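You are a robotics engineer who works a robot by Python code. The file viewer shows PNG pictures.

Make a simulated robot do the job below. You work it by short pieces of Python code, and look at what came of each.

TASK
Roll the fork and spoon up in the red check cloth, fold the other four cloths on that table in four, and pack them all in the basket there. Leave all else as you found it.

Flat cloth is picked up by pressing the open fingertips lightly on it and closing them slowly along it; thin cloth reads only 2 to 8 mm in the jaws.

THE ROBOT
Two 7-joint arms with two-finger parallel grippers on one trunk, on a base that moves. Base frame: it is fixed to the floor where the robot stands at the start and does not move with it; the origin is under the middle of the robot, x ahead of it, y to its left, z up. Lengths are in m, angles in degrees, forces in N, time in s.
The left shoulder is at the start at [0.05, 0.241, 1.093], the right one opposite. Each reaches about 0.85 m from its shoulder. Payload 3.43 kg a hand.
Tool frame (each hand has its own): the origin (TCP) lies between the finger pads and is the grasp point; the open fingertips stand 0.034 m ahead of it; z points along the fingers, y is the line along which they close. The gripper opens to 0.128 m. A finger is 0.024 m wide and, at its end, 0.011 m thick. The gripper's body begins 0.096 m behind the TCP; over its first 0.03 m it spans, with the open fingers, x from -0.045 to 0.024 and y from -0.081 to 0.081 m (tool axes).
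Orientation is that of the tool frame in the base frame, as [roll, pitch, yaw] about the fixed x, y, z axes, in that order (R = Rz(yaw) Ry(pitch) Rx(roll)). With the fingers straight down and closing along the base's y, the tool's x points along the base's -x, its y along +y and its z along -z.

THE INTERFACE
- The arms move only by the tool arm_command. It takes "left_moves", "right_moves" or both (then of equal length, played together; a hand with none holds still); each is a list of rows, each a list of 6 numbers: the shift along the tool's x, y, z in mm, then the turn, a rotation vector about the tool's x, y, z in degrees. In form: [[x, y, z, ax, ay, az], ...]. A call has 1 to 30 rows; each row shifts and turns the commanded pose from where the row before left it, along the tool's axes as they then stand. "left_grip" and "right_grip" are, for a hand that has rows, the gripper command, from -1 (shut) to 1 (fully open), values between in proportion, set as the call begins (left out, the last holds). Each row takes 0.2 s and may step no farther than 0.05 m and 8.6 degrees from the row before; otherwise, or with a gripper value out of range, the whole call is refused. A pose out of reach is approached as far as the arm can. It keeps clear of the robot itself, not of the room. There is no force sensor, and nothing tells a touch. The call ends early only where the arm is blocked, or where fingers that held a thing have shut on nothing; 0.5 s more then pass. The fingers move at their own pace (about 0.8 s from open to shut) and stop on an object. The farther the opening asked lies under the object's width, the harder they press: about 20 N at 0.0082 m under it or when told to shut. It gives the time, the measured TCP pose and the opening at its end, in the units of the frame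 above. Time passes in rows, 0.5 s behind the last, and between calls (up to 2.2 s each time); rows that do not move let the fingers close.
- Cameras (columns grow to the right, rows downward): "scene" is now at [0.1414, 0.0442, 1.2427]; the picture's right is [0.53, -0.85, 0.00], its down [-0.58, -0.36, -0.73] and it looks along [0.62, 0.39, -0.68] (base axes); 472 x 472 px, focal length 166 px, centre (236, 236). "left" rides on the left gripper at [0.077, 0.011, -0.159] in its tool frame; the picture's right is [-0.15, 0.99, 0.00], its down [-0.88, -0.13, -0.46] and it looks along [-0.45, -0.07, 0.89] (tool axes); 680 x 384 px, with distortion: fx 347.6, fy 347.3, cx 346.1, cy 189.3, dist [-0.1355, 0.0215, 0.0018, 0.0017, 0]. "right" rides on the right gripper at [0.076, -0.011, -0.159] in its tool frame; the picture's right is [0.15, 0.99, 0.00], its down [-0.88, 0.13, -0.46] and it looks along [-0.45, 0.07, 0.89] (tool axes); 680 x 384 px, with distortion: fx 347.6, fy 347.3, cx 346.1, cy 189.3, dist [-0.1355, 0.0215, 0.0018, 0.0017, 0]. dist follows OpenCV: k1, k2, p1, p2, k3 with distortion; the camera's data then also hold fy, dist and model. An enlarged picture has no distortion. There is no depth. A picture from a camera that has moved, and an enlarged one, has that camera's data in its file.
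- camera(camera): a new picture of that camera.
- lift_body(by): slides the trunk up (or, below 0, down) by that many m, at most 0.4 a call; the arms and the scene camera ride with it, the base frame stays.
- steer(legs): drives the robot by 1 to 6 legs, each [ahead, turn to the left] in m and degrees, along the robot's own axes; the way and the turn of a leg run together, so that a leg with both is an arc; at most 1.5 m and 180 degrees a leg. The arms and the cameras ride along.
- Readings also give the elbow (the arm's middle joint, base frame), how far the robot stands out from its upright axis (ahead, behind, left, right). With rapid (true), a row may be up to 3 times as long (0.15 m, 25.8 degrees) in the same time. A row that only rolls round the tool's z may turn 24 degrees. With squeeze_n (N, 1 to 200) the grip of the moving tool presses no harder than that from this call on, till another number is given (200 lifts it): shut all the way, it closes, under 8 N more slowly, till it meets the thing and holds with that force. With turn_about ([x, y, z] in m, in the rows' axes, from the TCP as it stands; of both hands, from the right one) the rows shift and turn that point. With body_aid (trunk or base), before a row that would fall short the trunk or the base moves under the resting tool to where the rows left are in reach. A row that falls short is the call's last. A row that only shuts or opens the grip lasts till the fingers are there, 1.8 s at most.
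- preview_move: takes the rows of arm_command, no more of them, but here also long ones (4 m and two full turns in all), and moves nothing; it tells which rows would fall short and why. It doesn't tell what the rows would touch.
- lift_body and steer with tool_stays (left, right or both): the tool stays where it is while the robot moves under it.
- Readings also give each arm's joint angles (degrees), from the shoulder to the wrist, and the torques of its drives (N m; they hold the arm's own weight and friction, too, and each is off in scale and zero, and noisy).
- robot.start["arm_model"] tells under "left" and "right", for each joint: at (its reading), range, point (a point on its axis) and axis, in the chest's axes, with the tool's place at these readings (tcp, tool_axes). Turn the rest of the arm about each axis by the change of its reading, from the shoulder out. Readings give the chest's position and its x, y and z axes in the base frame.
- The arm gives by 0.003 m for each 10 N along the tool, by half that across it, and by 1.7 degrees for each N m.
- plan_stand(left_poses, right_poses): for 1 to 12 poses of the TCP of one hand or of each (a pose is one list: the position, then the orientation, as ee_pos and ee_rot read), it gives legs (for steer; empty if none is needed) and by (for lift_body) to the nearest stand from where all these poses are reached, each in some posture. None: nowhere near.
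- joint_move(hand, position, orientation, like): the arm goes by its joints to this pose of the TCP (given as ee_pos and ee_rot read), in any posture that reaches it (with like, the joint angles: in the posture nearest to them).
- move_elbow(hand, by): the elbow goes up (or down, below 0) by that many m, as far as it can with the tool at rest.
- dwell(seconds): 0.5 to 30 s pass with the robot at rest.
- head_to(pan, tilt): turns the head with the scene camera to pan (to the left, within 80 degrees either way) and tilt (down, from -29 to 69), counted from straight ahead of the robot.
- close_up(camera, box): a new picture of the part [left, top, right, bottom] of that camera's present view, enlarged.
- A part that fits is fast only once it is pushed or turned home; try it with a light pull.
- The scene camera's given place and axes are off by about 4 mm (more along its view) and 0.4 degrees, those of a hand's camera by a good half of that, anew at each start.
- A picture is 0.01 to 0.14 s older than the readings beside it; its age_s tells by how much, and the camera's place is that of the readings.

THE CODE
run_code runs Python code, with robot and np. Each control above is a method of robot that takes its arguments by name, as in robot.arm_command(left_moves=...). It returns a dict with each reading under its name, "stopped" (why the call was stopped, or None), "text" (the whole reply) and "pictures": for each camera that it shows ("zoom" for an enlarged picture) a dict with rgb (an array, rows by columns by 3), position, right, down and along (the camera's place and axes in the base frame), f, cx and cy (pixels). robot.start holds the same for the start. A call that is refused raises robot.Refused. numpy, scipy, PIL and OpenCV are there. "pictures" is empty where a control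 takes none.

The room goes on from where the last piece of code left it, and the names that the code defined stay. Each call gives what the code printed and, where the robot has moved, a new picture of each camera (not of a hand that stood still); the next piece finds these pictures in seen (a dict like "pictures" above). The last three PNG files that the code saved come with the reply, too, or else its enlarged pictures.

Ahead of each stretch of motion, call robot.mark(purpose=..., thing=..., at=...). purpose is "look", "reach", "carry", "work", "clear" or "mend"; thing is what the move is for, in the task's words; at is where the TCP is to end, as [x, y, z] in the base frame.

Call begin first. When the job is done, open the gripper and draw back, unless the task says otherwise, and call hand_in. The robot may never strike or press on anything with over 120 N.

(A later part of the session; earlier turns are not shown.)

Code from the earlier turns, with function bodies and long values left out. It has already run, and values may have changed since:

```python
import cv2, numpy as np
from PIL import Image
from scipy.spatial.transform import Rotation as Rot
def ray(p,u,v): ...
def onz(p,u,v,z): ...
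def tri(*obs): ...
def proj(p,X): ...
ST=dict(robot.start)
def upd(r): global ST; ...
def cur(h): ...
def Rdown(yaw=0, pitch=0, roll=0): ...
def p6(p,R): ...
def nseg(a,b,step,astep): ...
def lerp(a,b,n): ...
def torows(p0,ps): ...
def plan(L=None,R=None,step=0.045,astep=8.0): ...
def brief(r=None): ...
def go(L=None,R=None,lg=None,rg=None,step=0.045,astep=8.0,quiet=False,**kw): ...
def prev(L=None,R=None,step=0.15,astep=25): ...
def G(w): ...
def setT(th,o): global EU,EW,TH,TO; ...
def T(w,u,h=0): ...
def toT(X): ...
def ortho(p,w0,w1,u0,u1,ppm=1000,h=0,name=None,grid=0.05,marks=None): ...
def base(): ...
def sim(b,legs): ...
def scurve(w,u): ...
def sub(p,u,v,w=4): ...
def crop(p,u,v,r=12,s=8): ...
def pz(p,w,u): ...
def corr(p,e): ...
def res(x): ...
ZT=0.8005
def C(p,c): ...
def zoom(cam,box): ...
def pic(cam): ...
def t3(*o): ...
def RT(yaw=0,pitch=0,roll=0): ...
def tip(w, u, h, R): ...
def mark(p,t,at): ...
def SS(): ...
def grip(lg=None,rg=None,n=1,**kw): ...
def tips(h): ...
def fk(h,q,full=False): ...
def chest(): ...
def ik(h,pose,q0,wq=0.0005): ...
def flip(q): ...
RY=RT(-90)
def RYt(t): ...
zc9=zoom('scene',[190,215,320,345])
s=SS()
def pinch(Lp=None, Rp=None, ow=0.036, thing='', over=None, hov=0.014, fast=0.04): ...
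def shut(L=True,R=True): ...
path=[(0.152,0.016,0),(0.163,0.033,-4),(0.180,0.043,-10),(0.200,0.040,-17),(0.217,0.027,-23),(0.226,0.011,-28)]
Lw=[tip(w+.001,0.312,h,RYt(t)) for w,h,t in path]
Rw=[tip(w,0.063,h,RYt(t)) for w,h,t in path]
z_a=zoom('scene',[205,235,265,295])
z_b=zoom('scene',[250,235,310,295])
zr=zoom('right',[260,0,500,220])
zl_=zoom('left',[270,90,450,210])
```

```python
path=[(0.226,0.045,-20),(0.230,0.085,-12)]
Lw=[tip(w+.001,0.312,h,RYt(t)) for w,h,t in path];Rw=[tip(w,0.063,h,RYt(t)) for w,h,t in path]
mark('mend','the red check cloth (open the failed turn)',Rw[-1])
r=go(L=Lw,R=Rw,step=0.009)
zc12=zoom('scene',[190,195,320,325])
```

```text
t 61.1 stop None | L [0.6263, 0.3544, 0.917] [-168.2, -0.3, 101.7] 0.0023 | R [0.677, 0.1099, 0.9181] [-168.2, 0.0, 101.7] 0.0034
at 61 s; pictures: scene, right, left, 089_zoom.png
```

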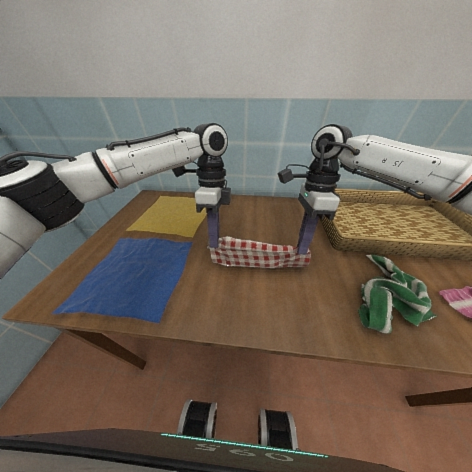

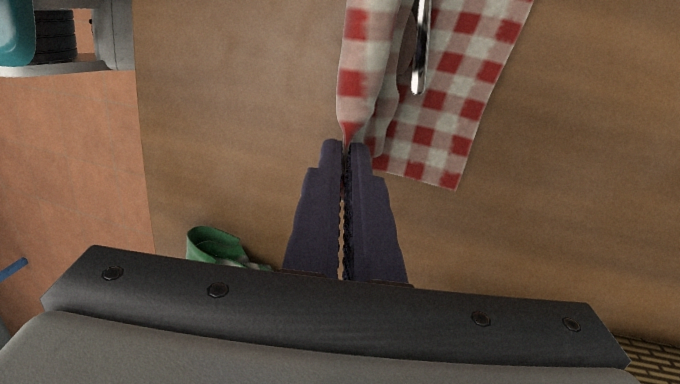

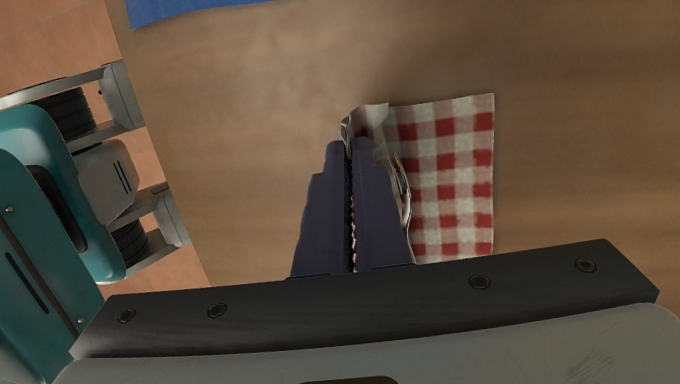

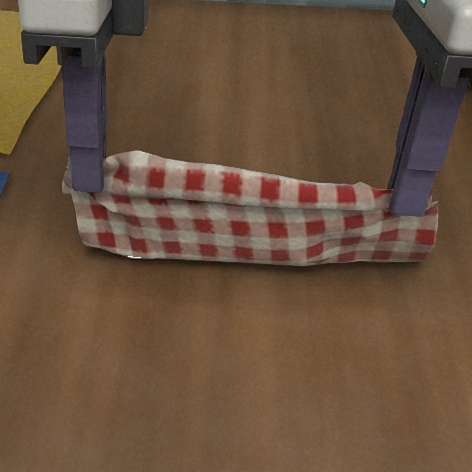

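```python
s=SS()
z_a=zoom('scene',[205,235,255,285])
zr=zoom('right',[330,0,550,200]);zl_=zoom('left',[320,85,520,265])
Image.fromarray(z_a['rgb']).save('a.png');Image.fromarray(zr['rgb']).save('b.png');Image.fromarray(zl_['rgb']).save('c.png')
print('far',toT(onz(s['right'],456,191,ZT+.001)),toT(onz(s['left'],494,93,ZT+.001)))
print('handle end',toT(onz(s['right'],418,94,ZT+.006)),'left things',toT(onz(s['left'],398,155,ZT+.01)),toT(onz(s['left'],411,215,ZT+.01)))
print('rear',[toT(onz(zc12,u,v,ZT+.006)) for u,v in[(133,257),(300,264)]])
```

```text
far [0.3181 0.0223 0.001 ] [0.3283 0.324  0.001 ]
handle end [0.2683 0.0957 0.006 ] left things [0.2535 0.2819 0.01  ] [0.2603 0.2248 0.01  ]
rear [array([0.2211, 0.2779, 0.006 ]), array([0.2288, 0.131 , 0.006 ])]
at 61 s; pictures: a.png, b.png, c.png
```

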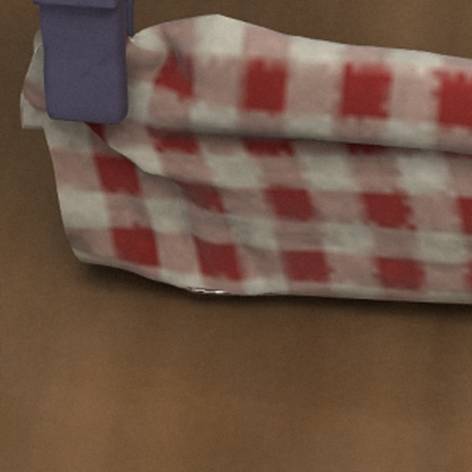

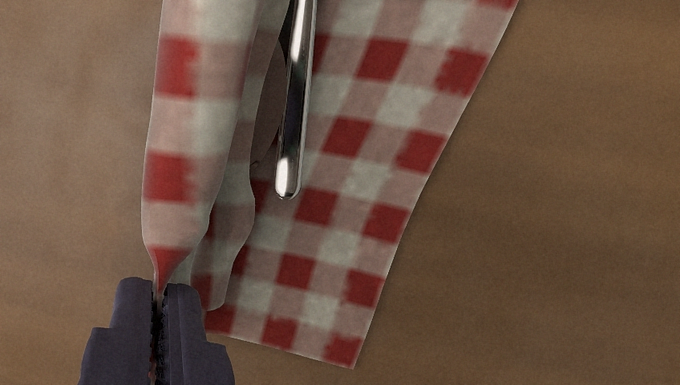

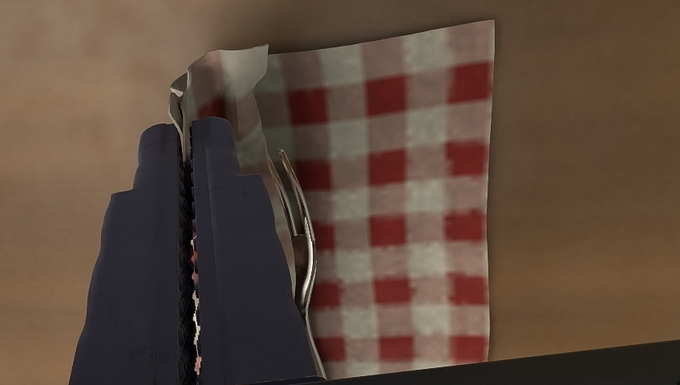

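```python
path=[(0.235,0.098,-12),(0.205,0.092,-10),(0.165,0.062,-10),(0.135,0.022,-12),(0.09,0.012,-15),(0.02,0.010,-22),(-0.045,0.006,-28)]
Lw=[tip(w+.001,0.312,h,RYt(t)) for w,h,t in path];Rw=[tip(w,0.063,h,RYt(t)) for w,h,t in path]
prev(L=Lw,R=Rw)
mark('mend','the red check cloth (open it flat again)',Rw[-1])
r=go(L=Lw,R=Rw,step=[0.008,0.02,0.022,0.022,0.025,0.025,0.018])
zc13=zoom('scene',[160,250,360,450])
```

```text
every row is in reach
t 65.7 stop None | L [0.3655, 0.2993, 0.837] [-151.7, 0.3, 101.7] 0.0023 | R [0.4153, 0.0543, 0.8373] [-151.9, 0.0, 102.1] 0.0036
at 66 s; pictures: scene, right, left, 096_zoom.png
```

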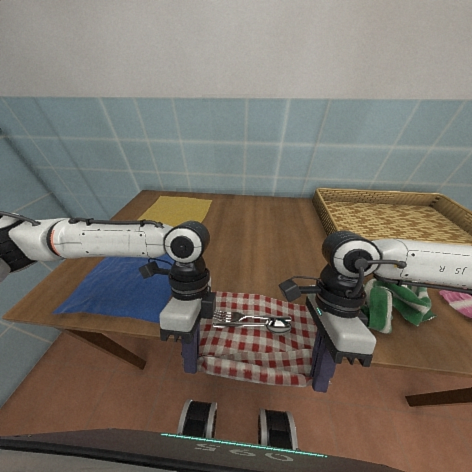

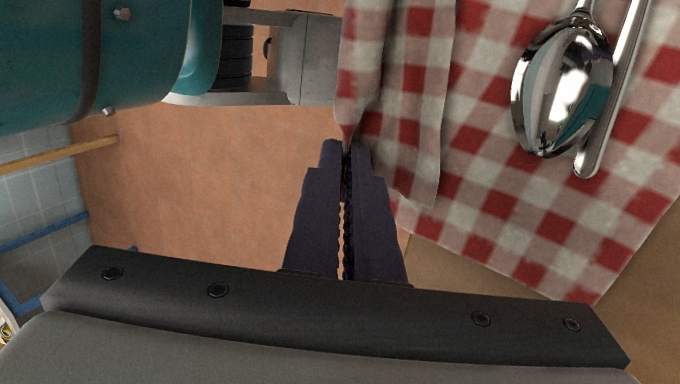

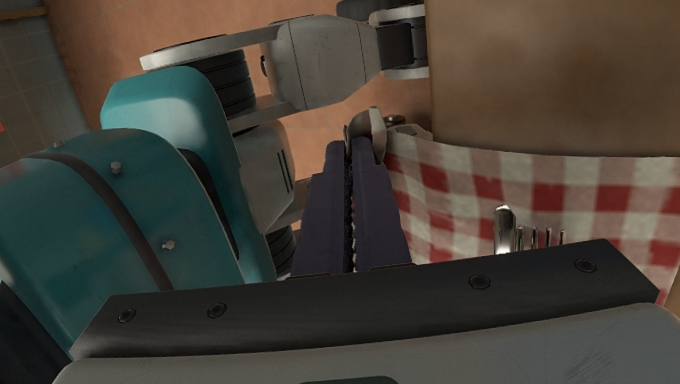

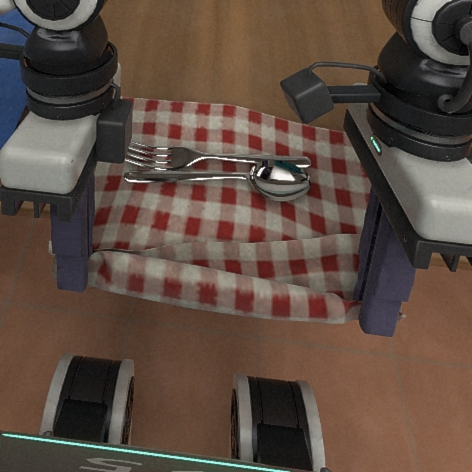

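```python
Lw=[tip(-0.04,0.313,0.04,RYt(-22)),tip(0.115,0.312,0.05,RY)];Rw=[tip(-0.04,0.062,0.04,RYt(-22)),tip(0.11,0.06,0.05,RY)]
mark('mend','the red check cloth (let the fold drop open)',Rw[-1])
grip(G(0.03),G(0.03))
r=go(L=Lw,R=Rw,step=[0.02,0.04])
zc14=zoom('scene',[160,250,360,450])
```

```text
t 66.5 stop None | L [0.3651, 0.3004, 0.8371] [-152.0, 0.3, 101.7] 0.0302 | R [0.4156, 0.0546, 0.8371] [-151.9, 0.0, 102.1] 0.0296
t 68.3 stop None | L [0.5061, 0.3295, 0.8843] [-179.9, 0.2, 101.8] 0.0302 | R [0.5525, 0.0811, 0.8849] [179.9, 0.0, 101.6] 0.0296
at 68 s; pictures: scene, right, left, 100_zoom.png
```

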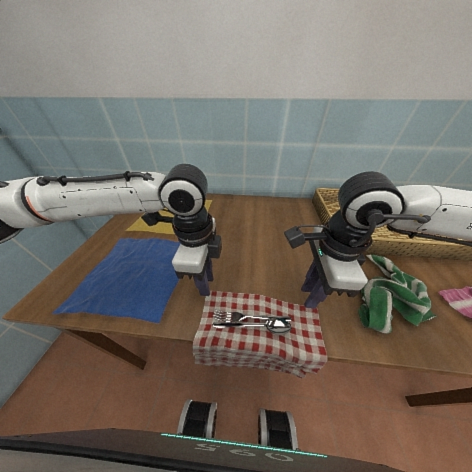

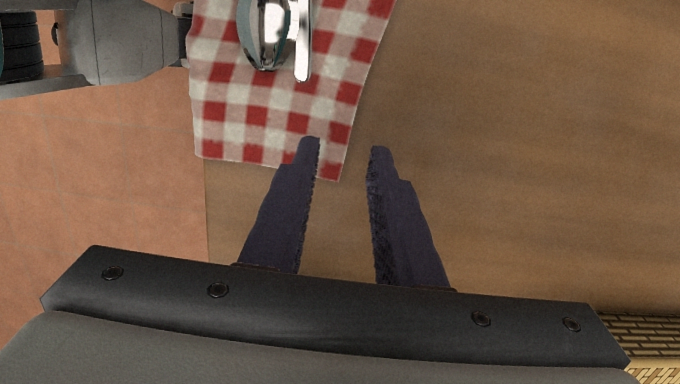

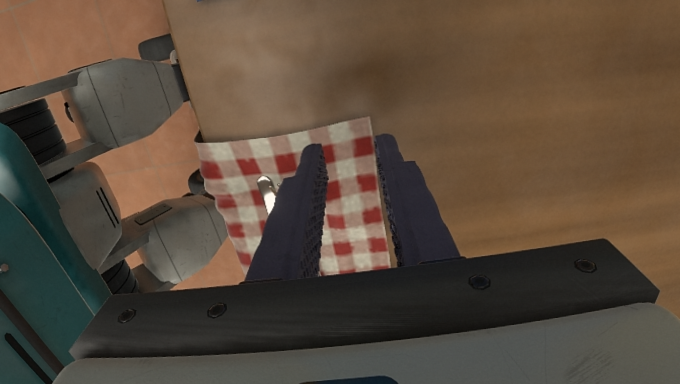

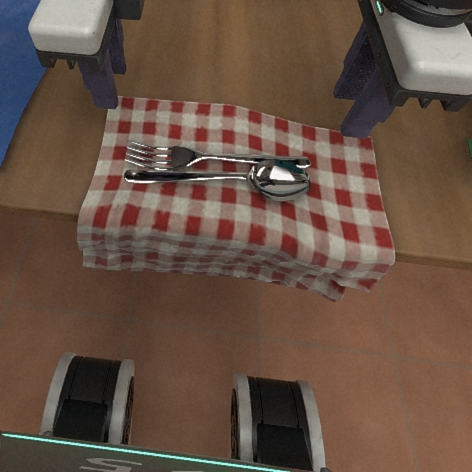

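```python
s=SS()
print('L',[toT(onz(s['left'],u,v,ZT+.001)) for u,v in[(370,117),(375,150)]],'R',[toT(onz(s['right'],u,v,ZT+.001)) for u,v in[(337,182),(349,135),(362,90)]])
ortho([zc14],-0.05,0.2,-0.02,0.4,ppm=2000,h=0.003,name='o.png',grid=0.02);
```

```text
L [array([0.133 , 0.3208, 0.001 ]), array([0.1336, 0.2952, 0.001 ])] R [array([0.1113, 0.0202, 0.001 ]), array([0.1149, 0.0593, 0.001 ]), array([0.1189, 0.093 , 0.001 ])]
at 68 s; pictures: o.png
```

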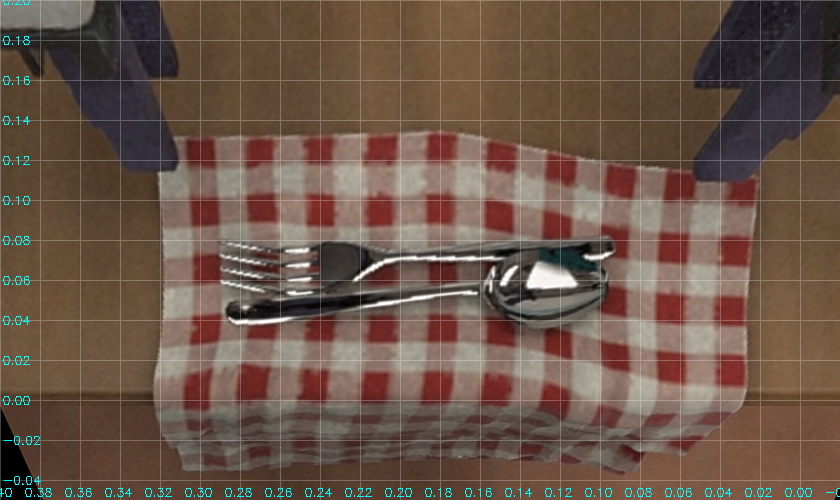

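```python
pinch((0.117,0.299,-0.0012,RY),(0.098,0.05,-0.0014,RY),0.024,'the far edge of the red check cloth',fast=0.02)
shut()
zr=zoom('right',[260,70,440,230]);zl_=zoom('left',[260,70,440,230])
```

```text
pressed [array([0.1167, 0.2985, 0.0008]), array([0.0978, 0.0497, 0.0003])]
t 72.4 stop None | L [0.5108, 0.3161, 0.8353] [179.7, -0.2, 102.0] 0.0 | R [0.5427, 0.0694, 0.8349] [-180.0, -0.1, 102.1] 0.0021
at 72 s; pictures: scene, right, left, 104_zoom.png, 105_zoom.png
```

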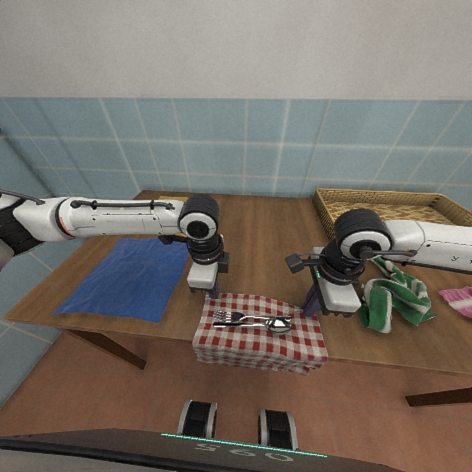

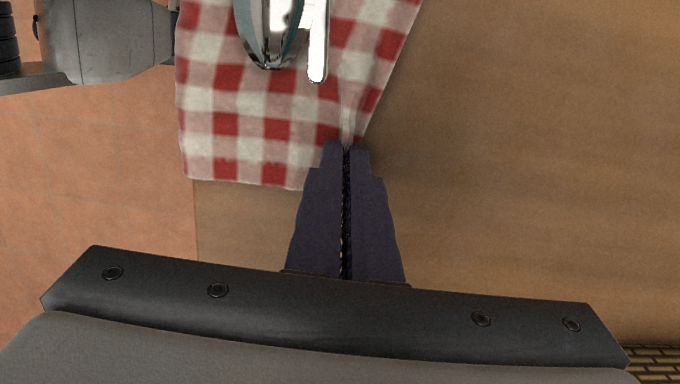

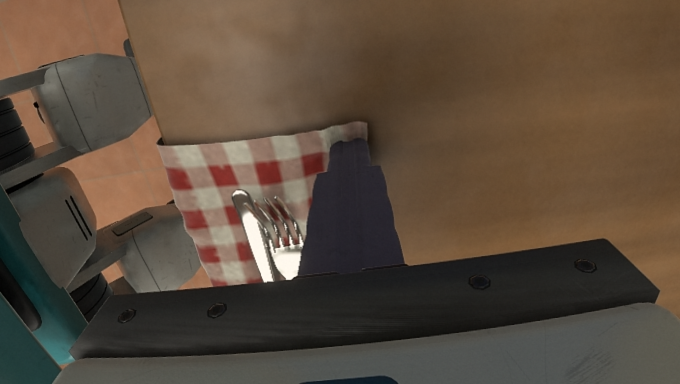

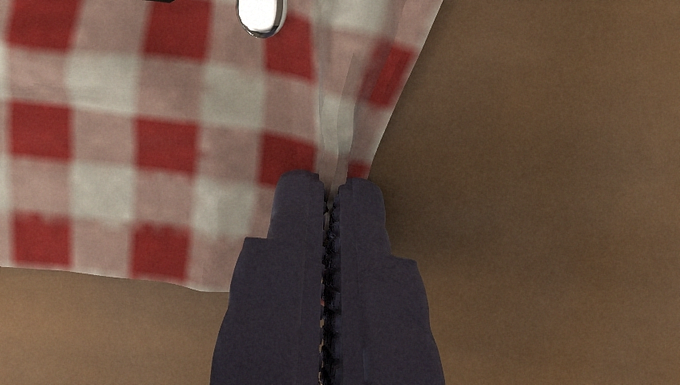

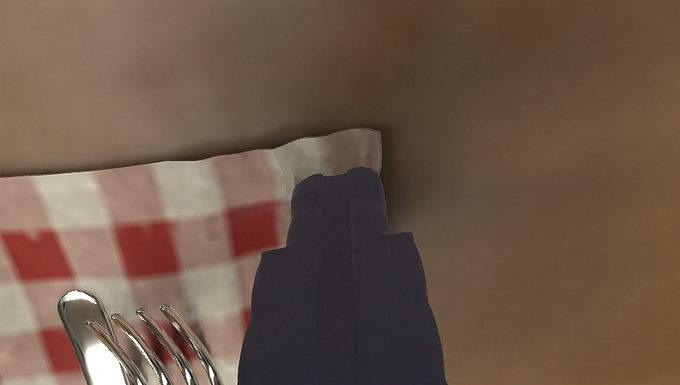

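```python
s=SS();print(toT(onz(s['left'],367,122,ZT+.002)))
P=tip(0.111,0.300,-0.0012,RY)
mark('mend','the far edge of the red check cloth',P)
go(L=[tip(0.116,0.299,0.008,RY)],quiet=True)
go(L=[tip(0.112,0.300,0.009,RY),tip(0.111,0.300,0.007,RY),tip(0.111,0.300,0.005,RY),P],lg=G(0.034),squeeze_n=20,step=0.007)
print(tips('left'))
shut(True,False)
zl_=zoom('left',[260,70,440,230])
```

```text
[0.1315 0.3185 0.002 ]
t 74.1 stop None | L [0.5041, 0.3163, 0.8353] [-179.9, -0.1, 101.5] 0.0338 | R [0.5427, 0.0694, 0.8349] [-180.0, -0.1, 102.1] 0.0021
[0.1109 0.3    0.0008]
t 76.7 stop None | L [0.5045, 0.3159, 0.8353] [-179.8, 0.1, 101.5] 0.0082 | R [0.5427, 0.0694, 0.8349] [-180.0, -0.1, 102.1] 0.0021
at 77 s; pictures: scene, left, 110_zoom.png
```

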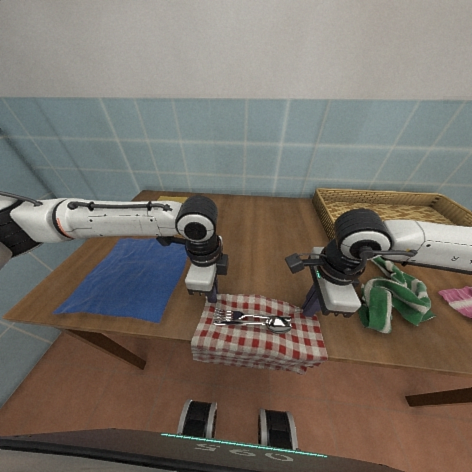

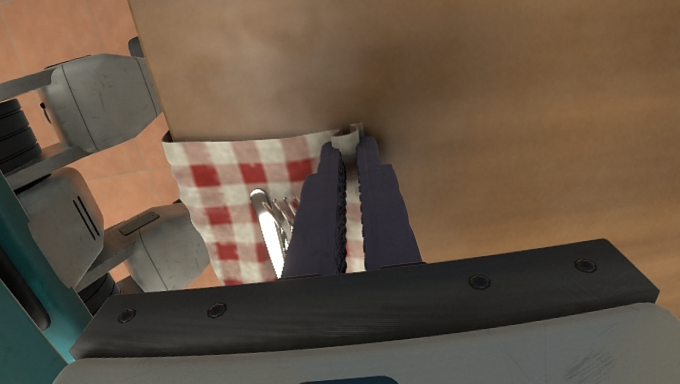

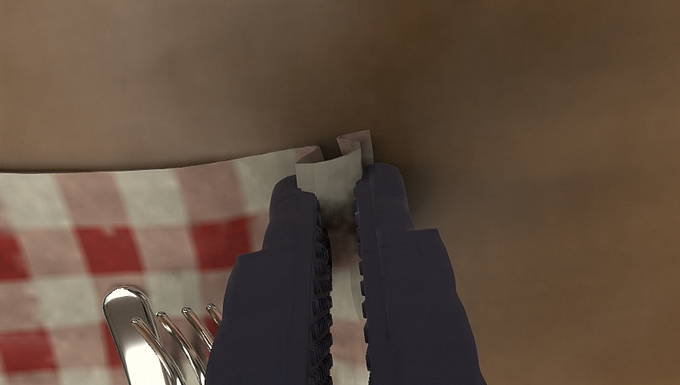

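```python
Lw=[tip(0.125,0.302,0.006,RY),tip(0.335,0.315,0.006,RY)];Rw=[tip(0.118,0.053,0.006,RY),tip(0.340,0.065,0.006,RY)]
prev(L=Lw,R=Rw)
mark('carry','the red check cloth back onto the table',Rw[-1])
r=go(L=Lw,R=Rw,lg=-1,rg=-1,squeeze_n=20,step=[0.008,0.018])
zc15=zoom('scene',[185,215,335,365])
ortho([zc15],-0.02,0.38,-0.02,0.4,ppm=1500,h=0.003,name='o.png',grid=0.05);
```

```text
every row is in reach
t 80.5 stop None | L [0.7203, 0.3779, 0.8394] [179.9, 0.1, 102.0] 0.0082 | R [0.7759, 0.1323, 0.8376] [-179.9, -0.1, 101.7] 0.0021
at 80 s; pictures: scene, right, left, o.png
```

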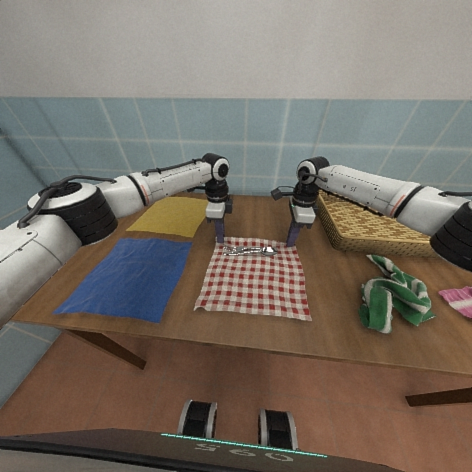

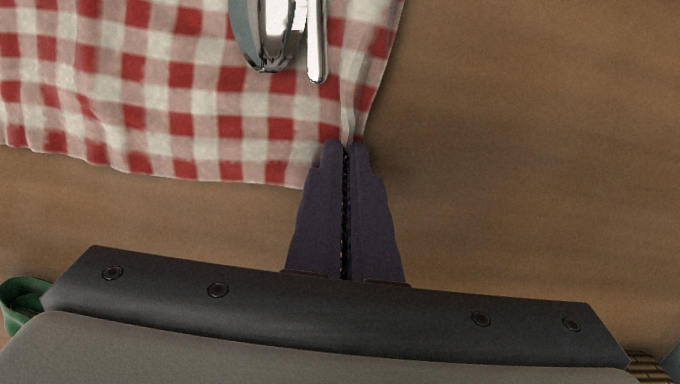

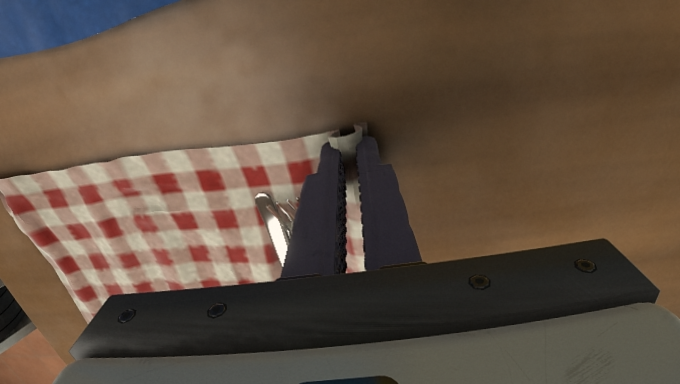

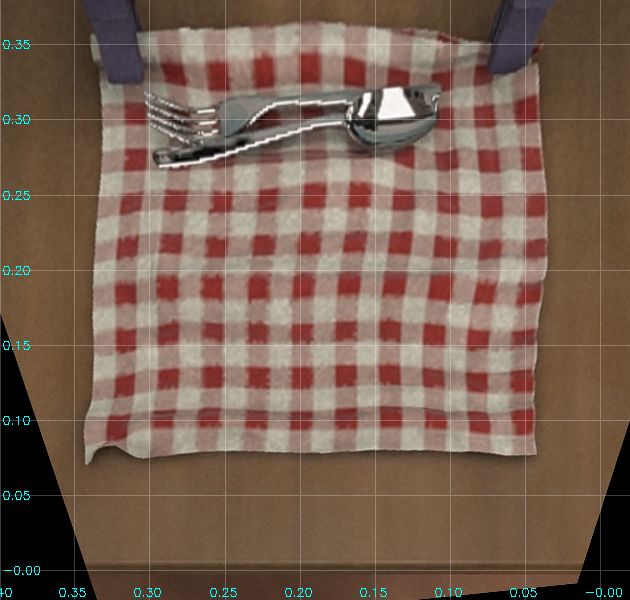

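```python
path=[(0.333,0.018,0),(0.320,0.038,3),(0.298,0.053,8),(0.270,0.055,14),(0.245,0.044,20),(0.228,0.028,25)]
Lw=[tip(w-.002,0.315,h,RYt(t)) for w,h,t in path];Rw=[tip(w+.002,0.064,h,RYt(t)) for w,h,t in path]
prev(L=Lw,R=Rw)
mark('work','roll the fork and spoon in the red check cloth',Rw[-1])
r=go(L=Lw,R=Rw,step=0.013)
zc16=zoom('scene',[190,205,320,335])
```

```text
every row is in reach
t 84.1 stop None | L [0.5996, 0.3515, 0.8595] [154.9, -0.2, 101.8] 0.0082 | R [0.6557, 0.1069, 0.859] [155.0, 0.2, 101.8] 0.0021
at 84 s; pictures: scene, right, left, 118_zoom.png
```

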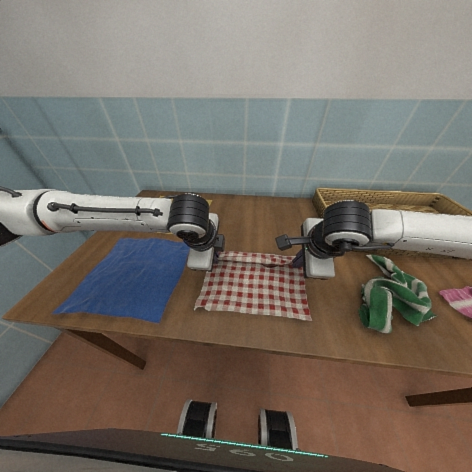

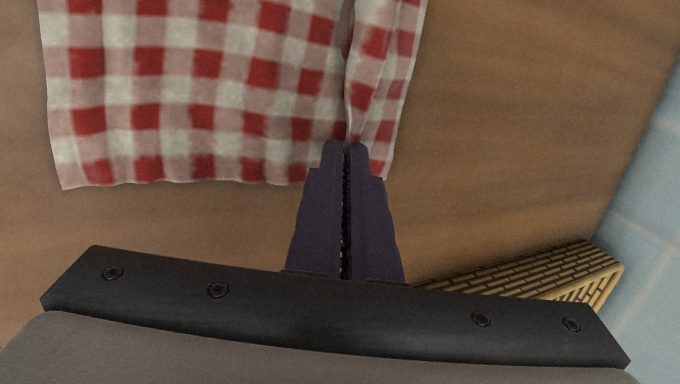

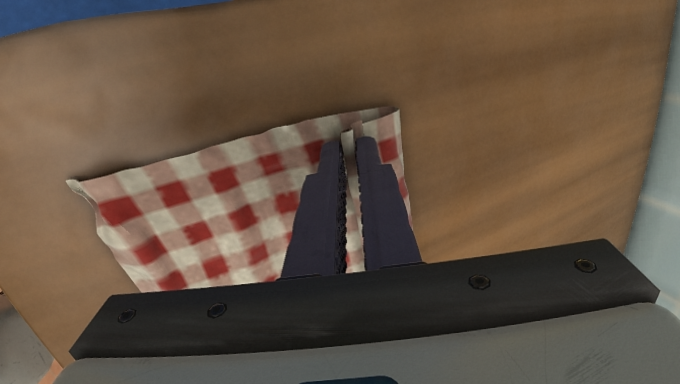

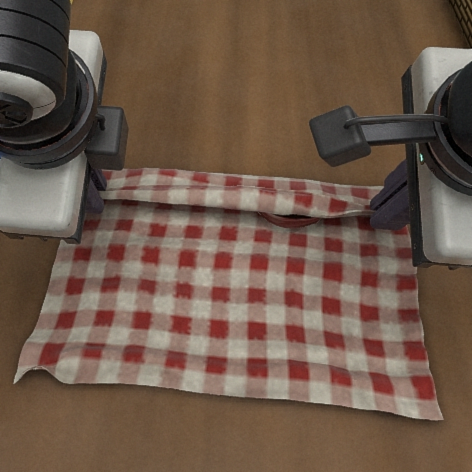

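```python
s=SS()
print('bowl',t3((zc16,290,225),(s['right'],338,25)),toT(onz(zc16,290,225,ZT+.008)))
print('rear',toT(onz(s['right'],422,30,ZT+.008)),toT(onz(s['right'],388,178,ZT+.004)),toT(onz(s['left'],400,108,ZT+.004)))
Lw=[tip(0.217,0.315,0.010,RYt(28))];Rw=[tip(0.220,0.064,0.010,RYt(28))]
mark('work','roll the fork and spoon in the red check cloth',Rw[-1])
r=go(L=Lw,R=Rw,step=0.011)
grip(G(0.024),G(0.022))
def RYp(t,p): # tilt t about the roll axis, pitch p about the closing axis (p>0: fingers point to the right)
    return Rot.from_rotvec(-EU*np.radians(t))*RT(-90,p,0)
print(RYp(30,0).apply([0,0,1])@EW,RYp(0,10).apply([0,0,1])@EU)
Lw=[tip(0.207,0.315,0.04,RYt(22)),tip(0.245,0.262,0.05,RYp(0,7))];Rw=[tip(0.209,0.064,0.04,RYt(22)),tip(0.247,0.125,0.05,RYp(0,-7))]
prev(L=Lw,R=Rw)
mark('reach','the cutlery through the cloth',Rw[-1])
r=go(L=Lw,R=Rw,step=[0.02,0.03])
zc17=zoom('scene',[190,205,320,335])
```

```text
bowl (array([0.2229, 0.1393, 0.0147]), [0.0021, 0.0021]) [0.2293 0.14   0.008 ]
rear [0.2823 0.1421 0.008 ] [0.2843 0.0355 0.004 ] [0.28   0.3282 0.004 ]
t 85.1 stop None | L [0.5894, 0.3497, 0.8404] [152.0, 0.1, 101.8] 0.0082 | R [0.6434, 0.1048, 0.8417] [152.3, -0.1, 102.0] 0.0021
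t 85.8 stop None | L [0.5899, 0.3495, 0.8421] [151.8, 0.1, 101.8] 0.0236 | R [0.6432, 0.1045, 0.8415] [151.8, -0.2, 101.9] 0.022
0.5000000000000002 -0.17364817766693036
every row is in reach
t 87.6 stop None | L [0.6414, 0.3112, 0.8823] [-179.9, 7.0, 101.8] 0.0241 | R [0.675, 0.1695, 0.8832] [-179.6, -6.9, 102.0] 0.022
at 88 s; pictures: scene, right, left, 124_zoom.png
```

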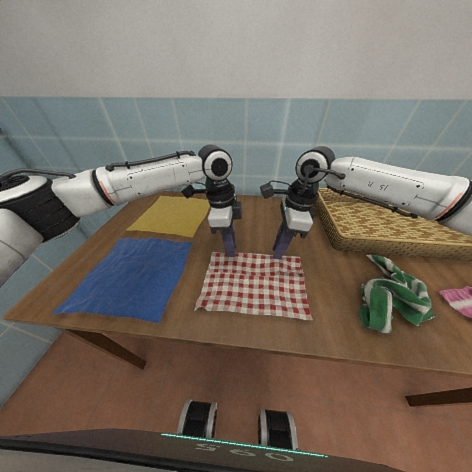

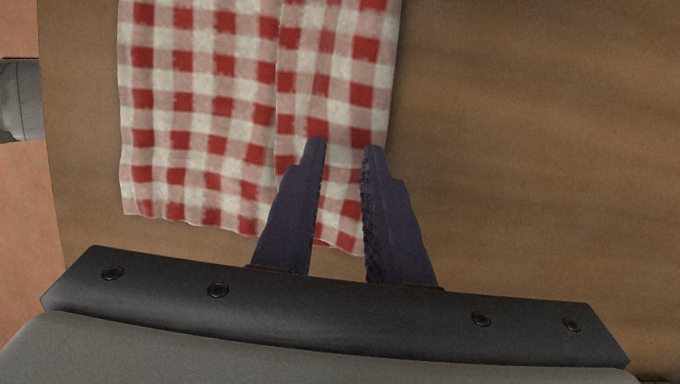

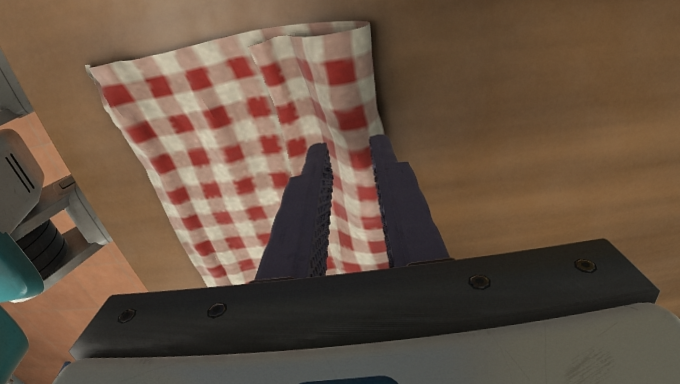

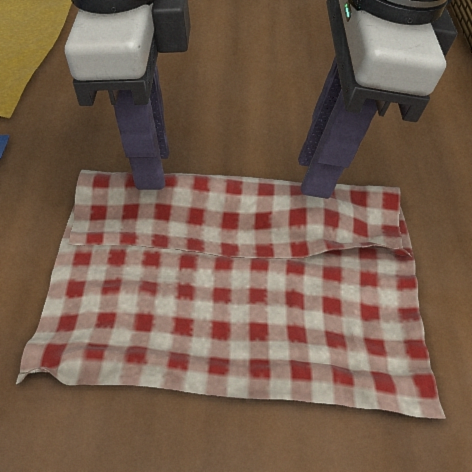

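```python
uL,uR=0.257,0.137
PL,PR=8,-8
Lp=tip(0.253,uL,0.004,RYp(0,PL));Rp=tip(0.250,uR,0.004,RYp(0,PR))
mark('reach','the cutlery through the cloth',Rp)
r=go(L=[tip(0.251,uL,0.035,RYp(0,PL)),tip(0.253,uL,0.012,RYp(0,PL)),Lp],R=[tip(0.250,uR,0.035,RYp(0,PR)),tip(0.250,uR,0.012,RYp(0,PR)),Rp],lg=G(0.066),rg=G(0.072),step=[0.007,0.015,0.008])
print(tips('left'),tips('right'))
shut()
zc18=zoom('scene',[190,205,320,335])
```

```text
t 89.2 stop None | L [0.6513, 0.308, 0.8376] [-179.9, 7.9, 101.7] 0.0659 | R [0.6745, 0.181, 0.8383] [-179.9, -7.9, 101.5] 0.0716
[0.2532 0.2569 0.0034] [0.2499 0.1372 0.0041]
t 93.8 stop None | L [0.6512, 0.3077, 0.839] [-179.6, 7.9, 101.6] 0.0137 | R [0.6744, 0.1805, 0.8404] [179.8, -8.1, 101.5] 0.0217
at 94 s; pictures: scene, right, left, 128_zoom.png
```

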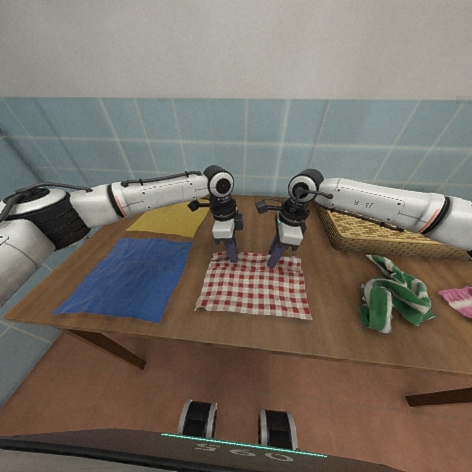

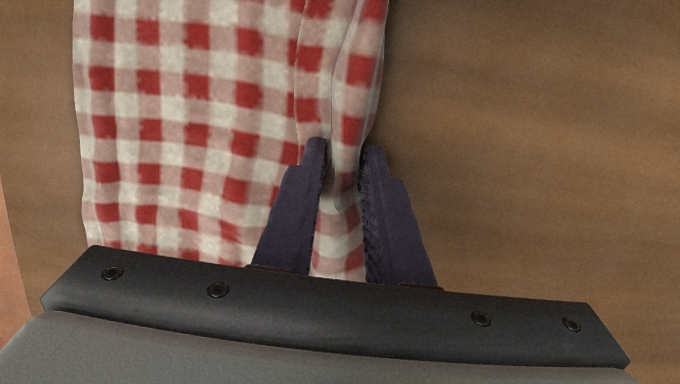

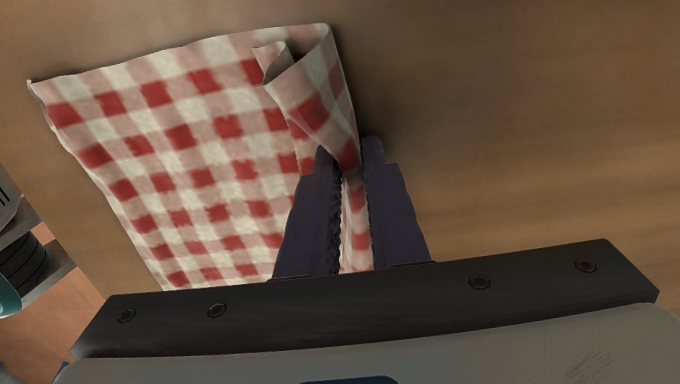

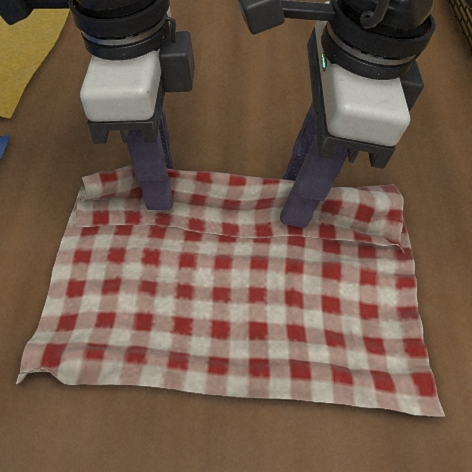

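```python
def both(w,h,t,dw=0.0): return tip(w+dw,uL,h,RYp(t,PL)),tip(w,uR,h,RYp(t,PR))
def goB(path,**kw):
    P=[both(*p) for p in path];return go(L=[p[0] for p in P],R=[p[1] for p in P],**kw)
P=[both(*p) for p in[(0.256,0.012,16),(0.264,0.020,40)]]
prev(L=[p[0] for p in P],R=[p[1] for p in P])
mark('work','roll the fork and spoon in the red check cloth',P[-1][1])
goB([(0.256,0.012,16),(0.264,0.020,40)],lg=-1,rg=-1,squeeze_n=12)
zc19=zoom('scene',[190,205,320,335])
print(ST['left_joint angles'],ST['right_joint angles'])
```

```text
every row is in reach
t 95.7 stop None | L [0.6402, 0.3064, 0.8447] [139.4, 6.0, 97.2] 0.008 | R [0.667, 0.1789, 0.8442] [139.8, -6.1, 106.8] 0.0112
[87.0, 29.1, -99.9, 116.9, 41.1, -74.1, 4.3] [88.0, 35.9, -101.2, 120.6, -138.8, 72.5, 4.0]
at 96 s; pictures: scene, right, left, 132_zoom.png
```

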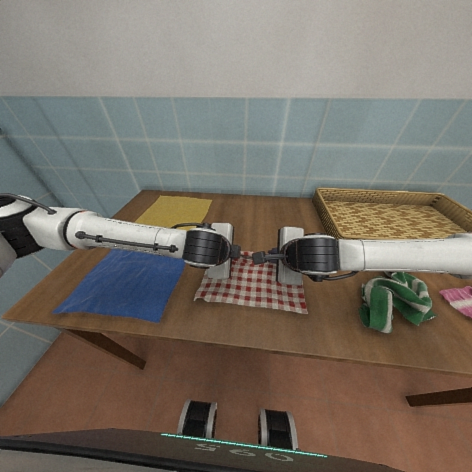

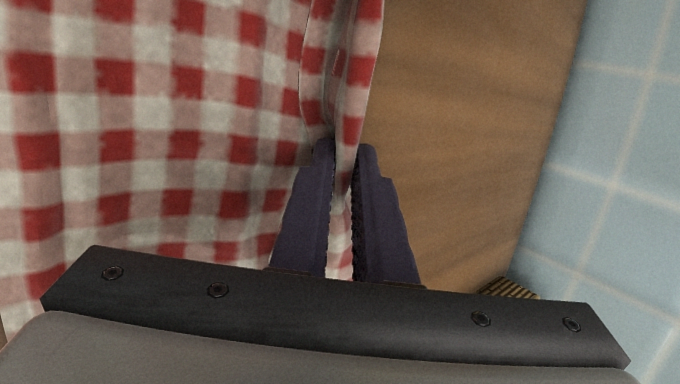

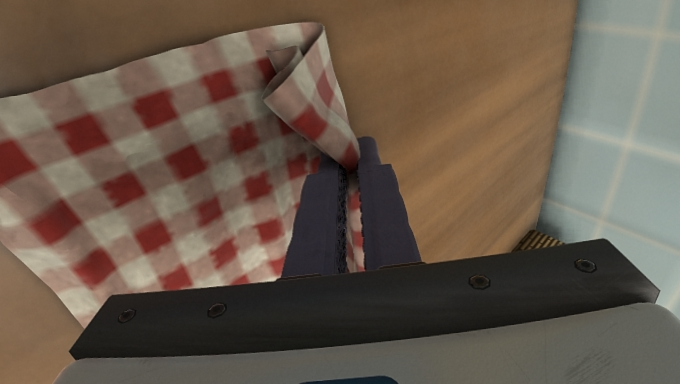

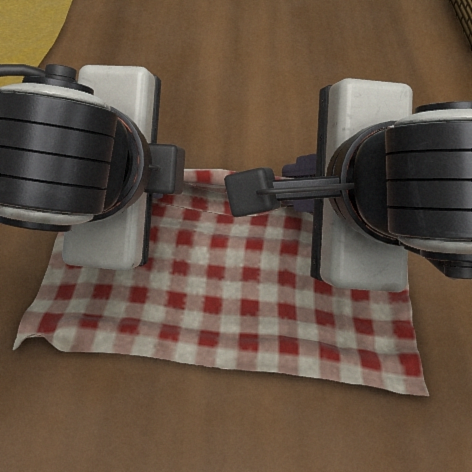

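```python
mark('work','roll the fork and spoon in the red check cloth',both(0.24,0.05,0)[1])
goB([(0.262,0.019,38),(0.258,0.019,34),(0.240,0.024,28),(0.226,0.040,20),(0.240,0.05,0)],lg=G(0.032),rg=G(0.034),step=[0.01,0.01,0.010,0.012,0.02])
zc20=zoom('scene',[190,205,320,335])
```

```text
t 98.0 stop None | L [0.6385, 0.3053, 0.8846] [-179.8, 8.2, 101.7] 0.0319 | R [0.6646, 0.1792, 0.8843] [-179.8, -8.1, 102.1] 0.0344
at 98 s; pictures: scene, right, left, 135_zoom.png
```

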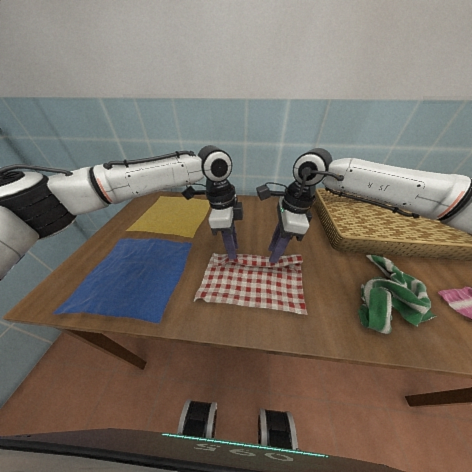

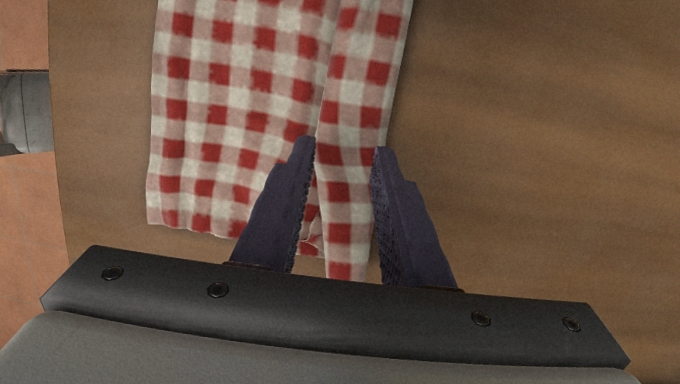

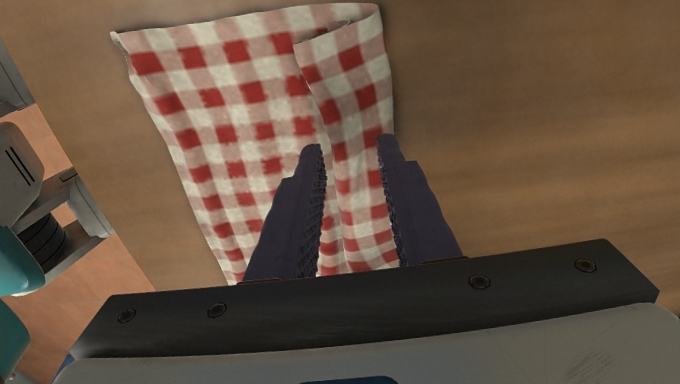

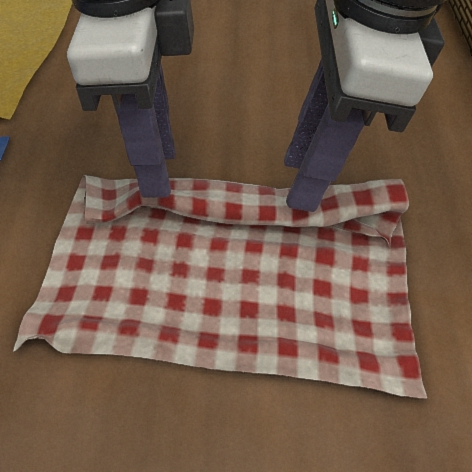

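```python
s=SS()
a=ortho([zc20],0.05,0.33,0.0,0.38,ppm=1500,h=0.008,grid=0.05)
b=ortho([s['right']],0.05,0.33,0.0,0.38,ppm=1500,h=0.008,grid=0.05)
c=ortho([s['left']],0.05,0.33,0.0,0.38,ppm=1500,h=0.008,grid=0.05)
Image.fromarray(np.hstack([a,c,b])).save('o.png')
z_=zoom('scene',[205,230,305,300]);Image.fromarray(z_['rgb']).save('a.png')
```

```text
at 98 s; pictures: o.png, a.png
```

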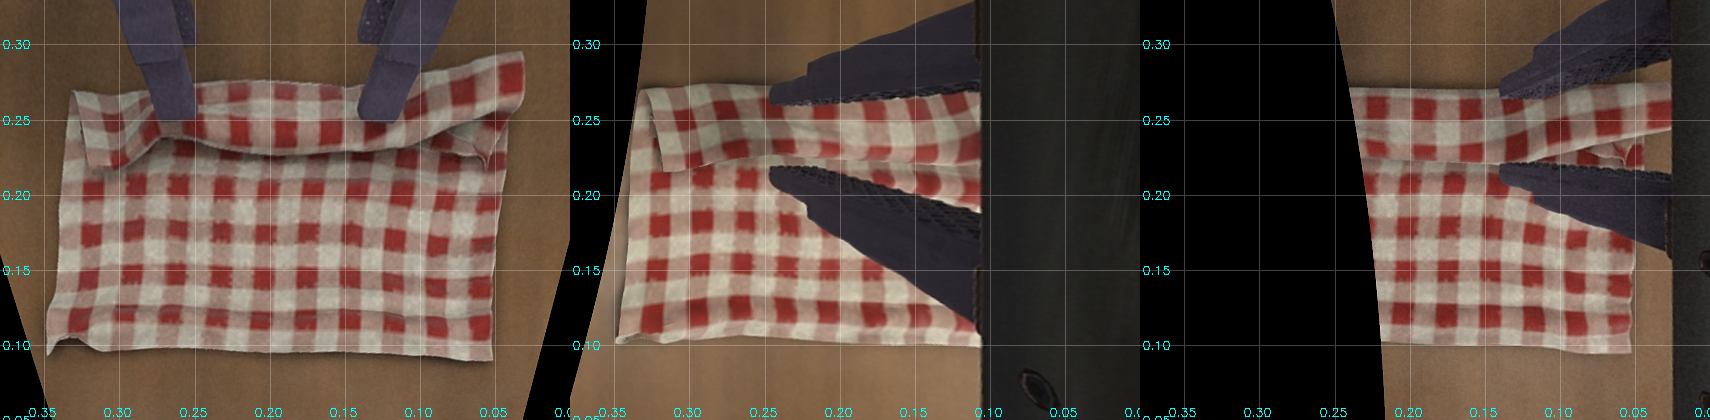

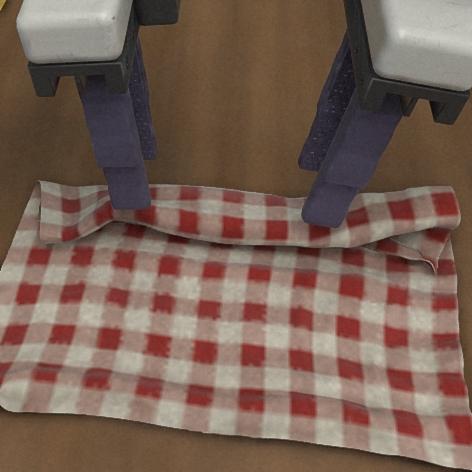

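```python
def stroke(wl,wr,ow=0.064,back=0.014,tmax=42,h0=0.004):
    dw=wl-wr
    mark('work','roll the fork and spoon in the red check cloth',both(wr+back,0.02,tmax)[1])
    goB([(wr,0.034,0,dw),(wr,0.012,0,dw),(wr,h0,0,dw)],lg=G(ow),rg=G(ow),squeeze_n=20,step=[0.010,0.015,0.008],quiet=True)
    print('down',tips('left'),tips('right'))
    grip(-1,-1,squeeze_n=9)
    goB([(wr+0.4*back,0.012,0.4*tmax,dw/2),(wr+back,0.020,tmax)],quiet=True)
    g=(ST['left_grip_width'],ST['right_grip_width']);print('tipped',g)
    w=wr+back
    goB([(w-0.002,0.020,tmax-3),(w-0.006,0.020,tmax-8),(w-0.024,0.025,28),(w-0.038,0.042,20),(w-0.022,0.052,0)],lg=G(max(0.032,g[0]+0.018)),rg=G(max(0.034,g[1]+0.018)),step=[0.01,0.01,0.010,0.012,0.02])
def look3(w0=0.05,w1=0.33):
    s=SS();z=zoom('scene',[190,205,320,335])
    Image.fromarray(np.hstack([ortho([p],w0,w1,0.0,0.38,ppm=1500,h=0.008,grid=0.05) for p in(z,s['left'],s['right'])])).save('o.png')
    z_=zoom('scene',[200,220,310,330]);Image.fromarray(z_['rgb']).save('a.png')
uL,uR=0.280,0.128
stroke(0.246,0.247)
look3()
```

```text
down [0.2464 0.2797 0.0041] [0.2475 0.1274 0.0041]
t 103.0 stop None | L [0.6395, 0.3297, 0.8389] [179.9, 8.2, 102.0] 0.0152 | R [0.6738, 0.1708, 0.8385] [179.5, -7.6, 101.6] 0.0152
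tipped (0.0152, 0.015)
t 107.3 stop None | L [0.6328, 0.3271, 0.8872] [-179.9, 7.8, 101.6] 0.0333 | R [0.6651, 0.1708, 0.8868] [-180.0, -7.9, 102.1] 0.034
at 107 s; pictures: scene, right, left, o.png, a.png
```

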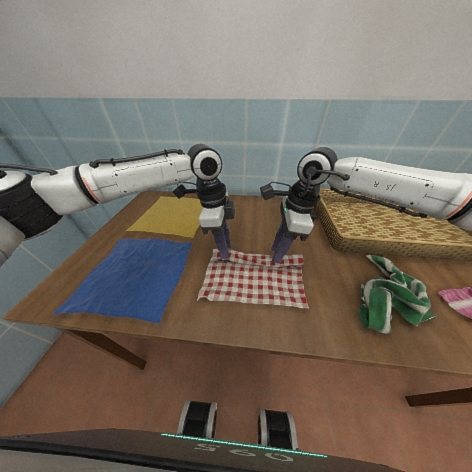

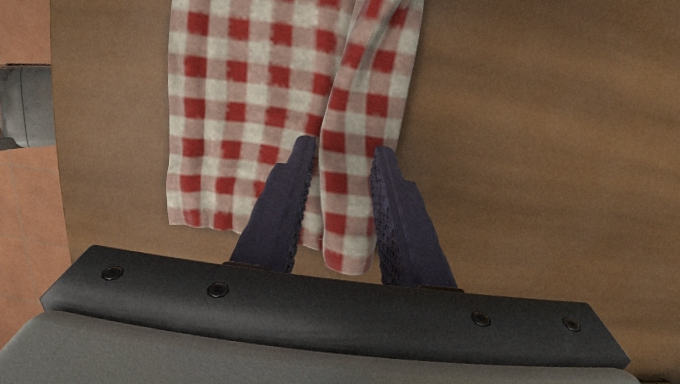

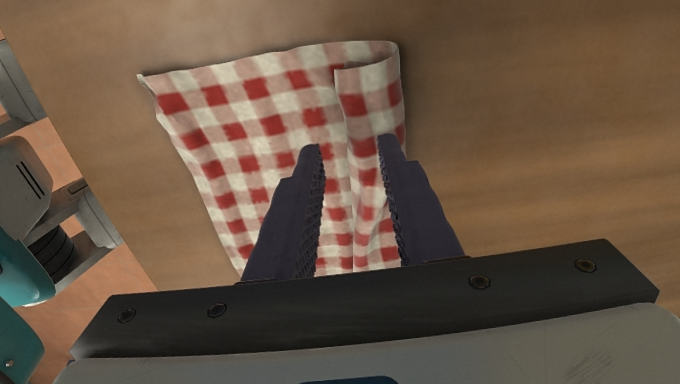

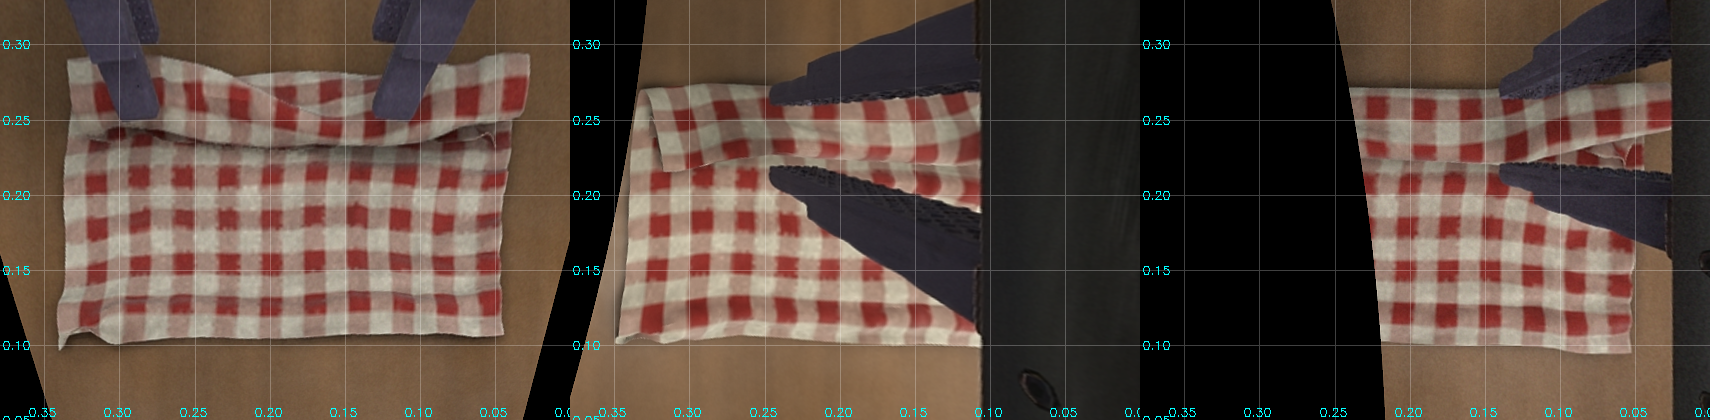

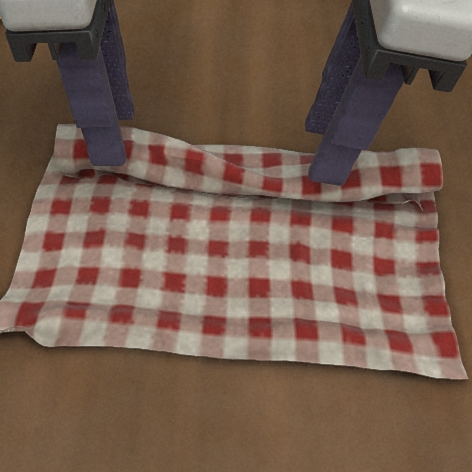

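```python
brief()
def look3(w0=0.05,w1=0.33):
    z=zoom('scene',[190,205,320,335]);l=pic('left');r=pic('right')
    Image.fromarray(np.hstack([ortho([p],w0,w1,0.0,0.38,ppm=1500,h=0.008,grid=0.05) for p in(z,l,r)])).save('o.png')
    return z,l,r
z,l,r_=look3()
zl_=zoom('left',[290,20,450,140]);zr=zoom('right',[270,0,450,300])
Image.fromarray(zl_['rgb']).save('b.png');Image.fromarray(zr['rgb']).save('c.png')
```

```text
t 107.3 stop None | L [0.6328, 0.3271, 0.8872] [-179.9, 7.8, 101.6] 0.0333 | R [0.6651, 0.1708, 0.8868] [-180.0, -7.9, 102.1] 0.034
at 107 s; pictures: o.png, b.png, c.png
```

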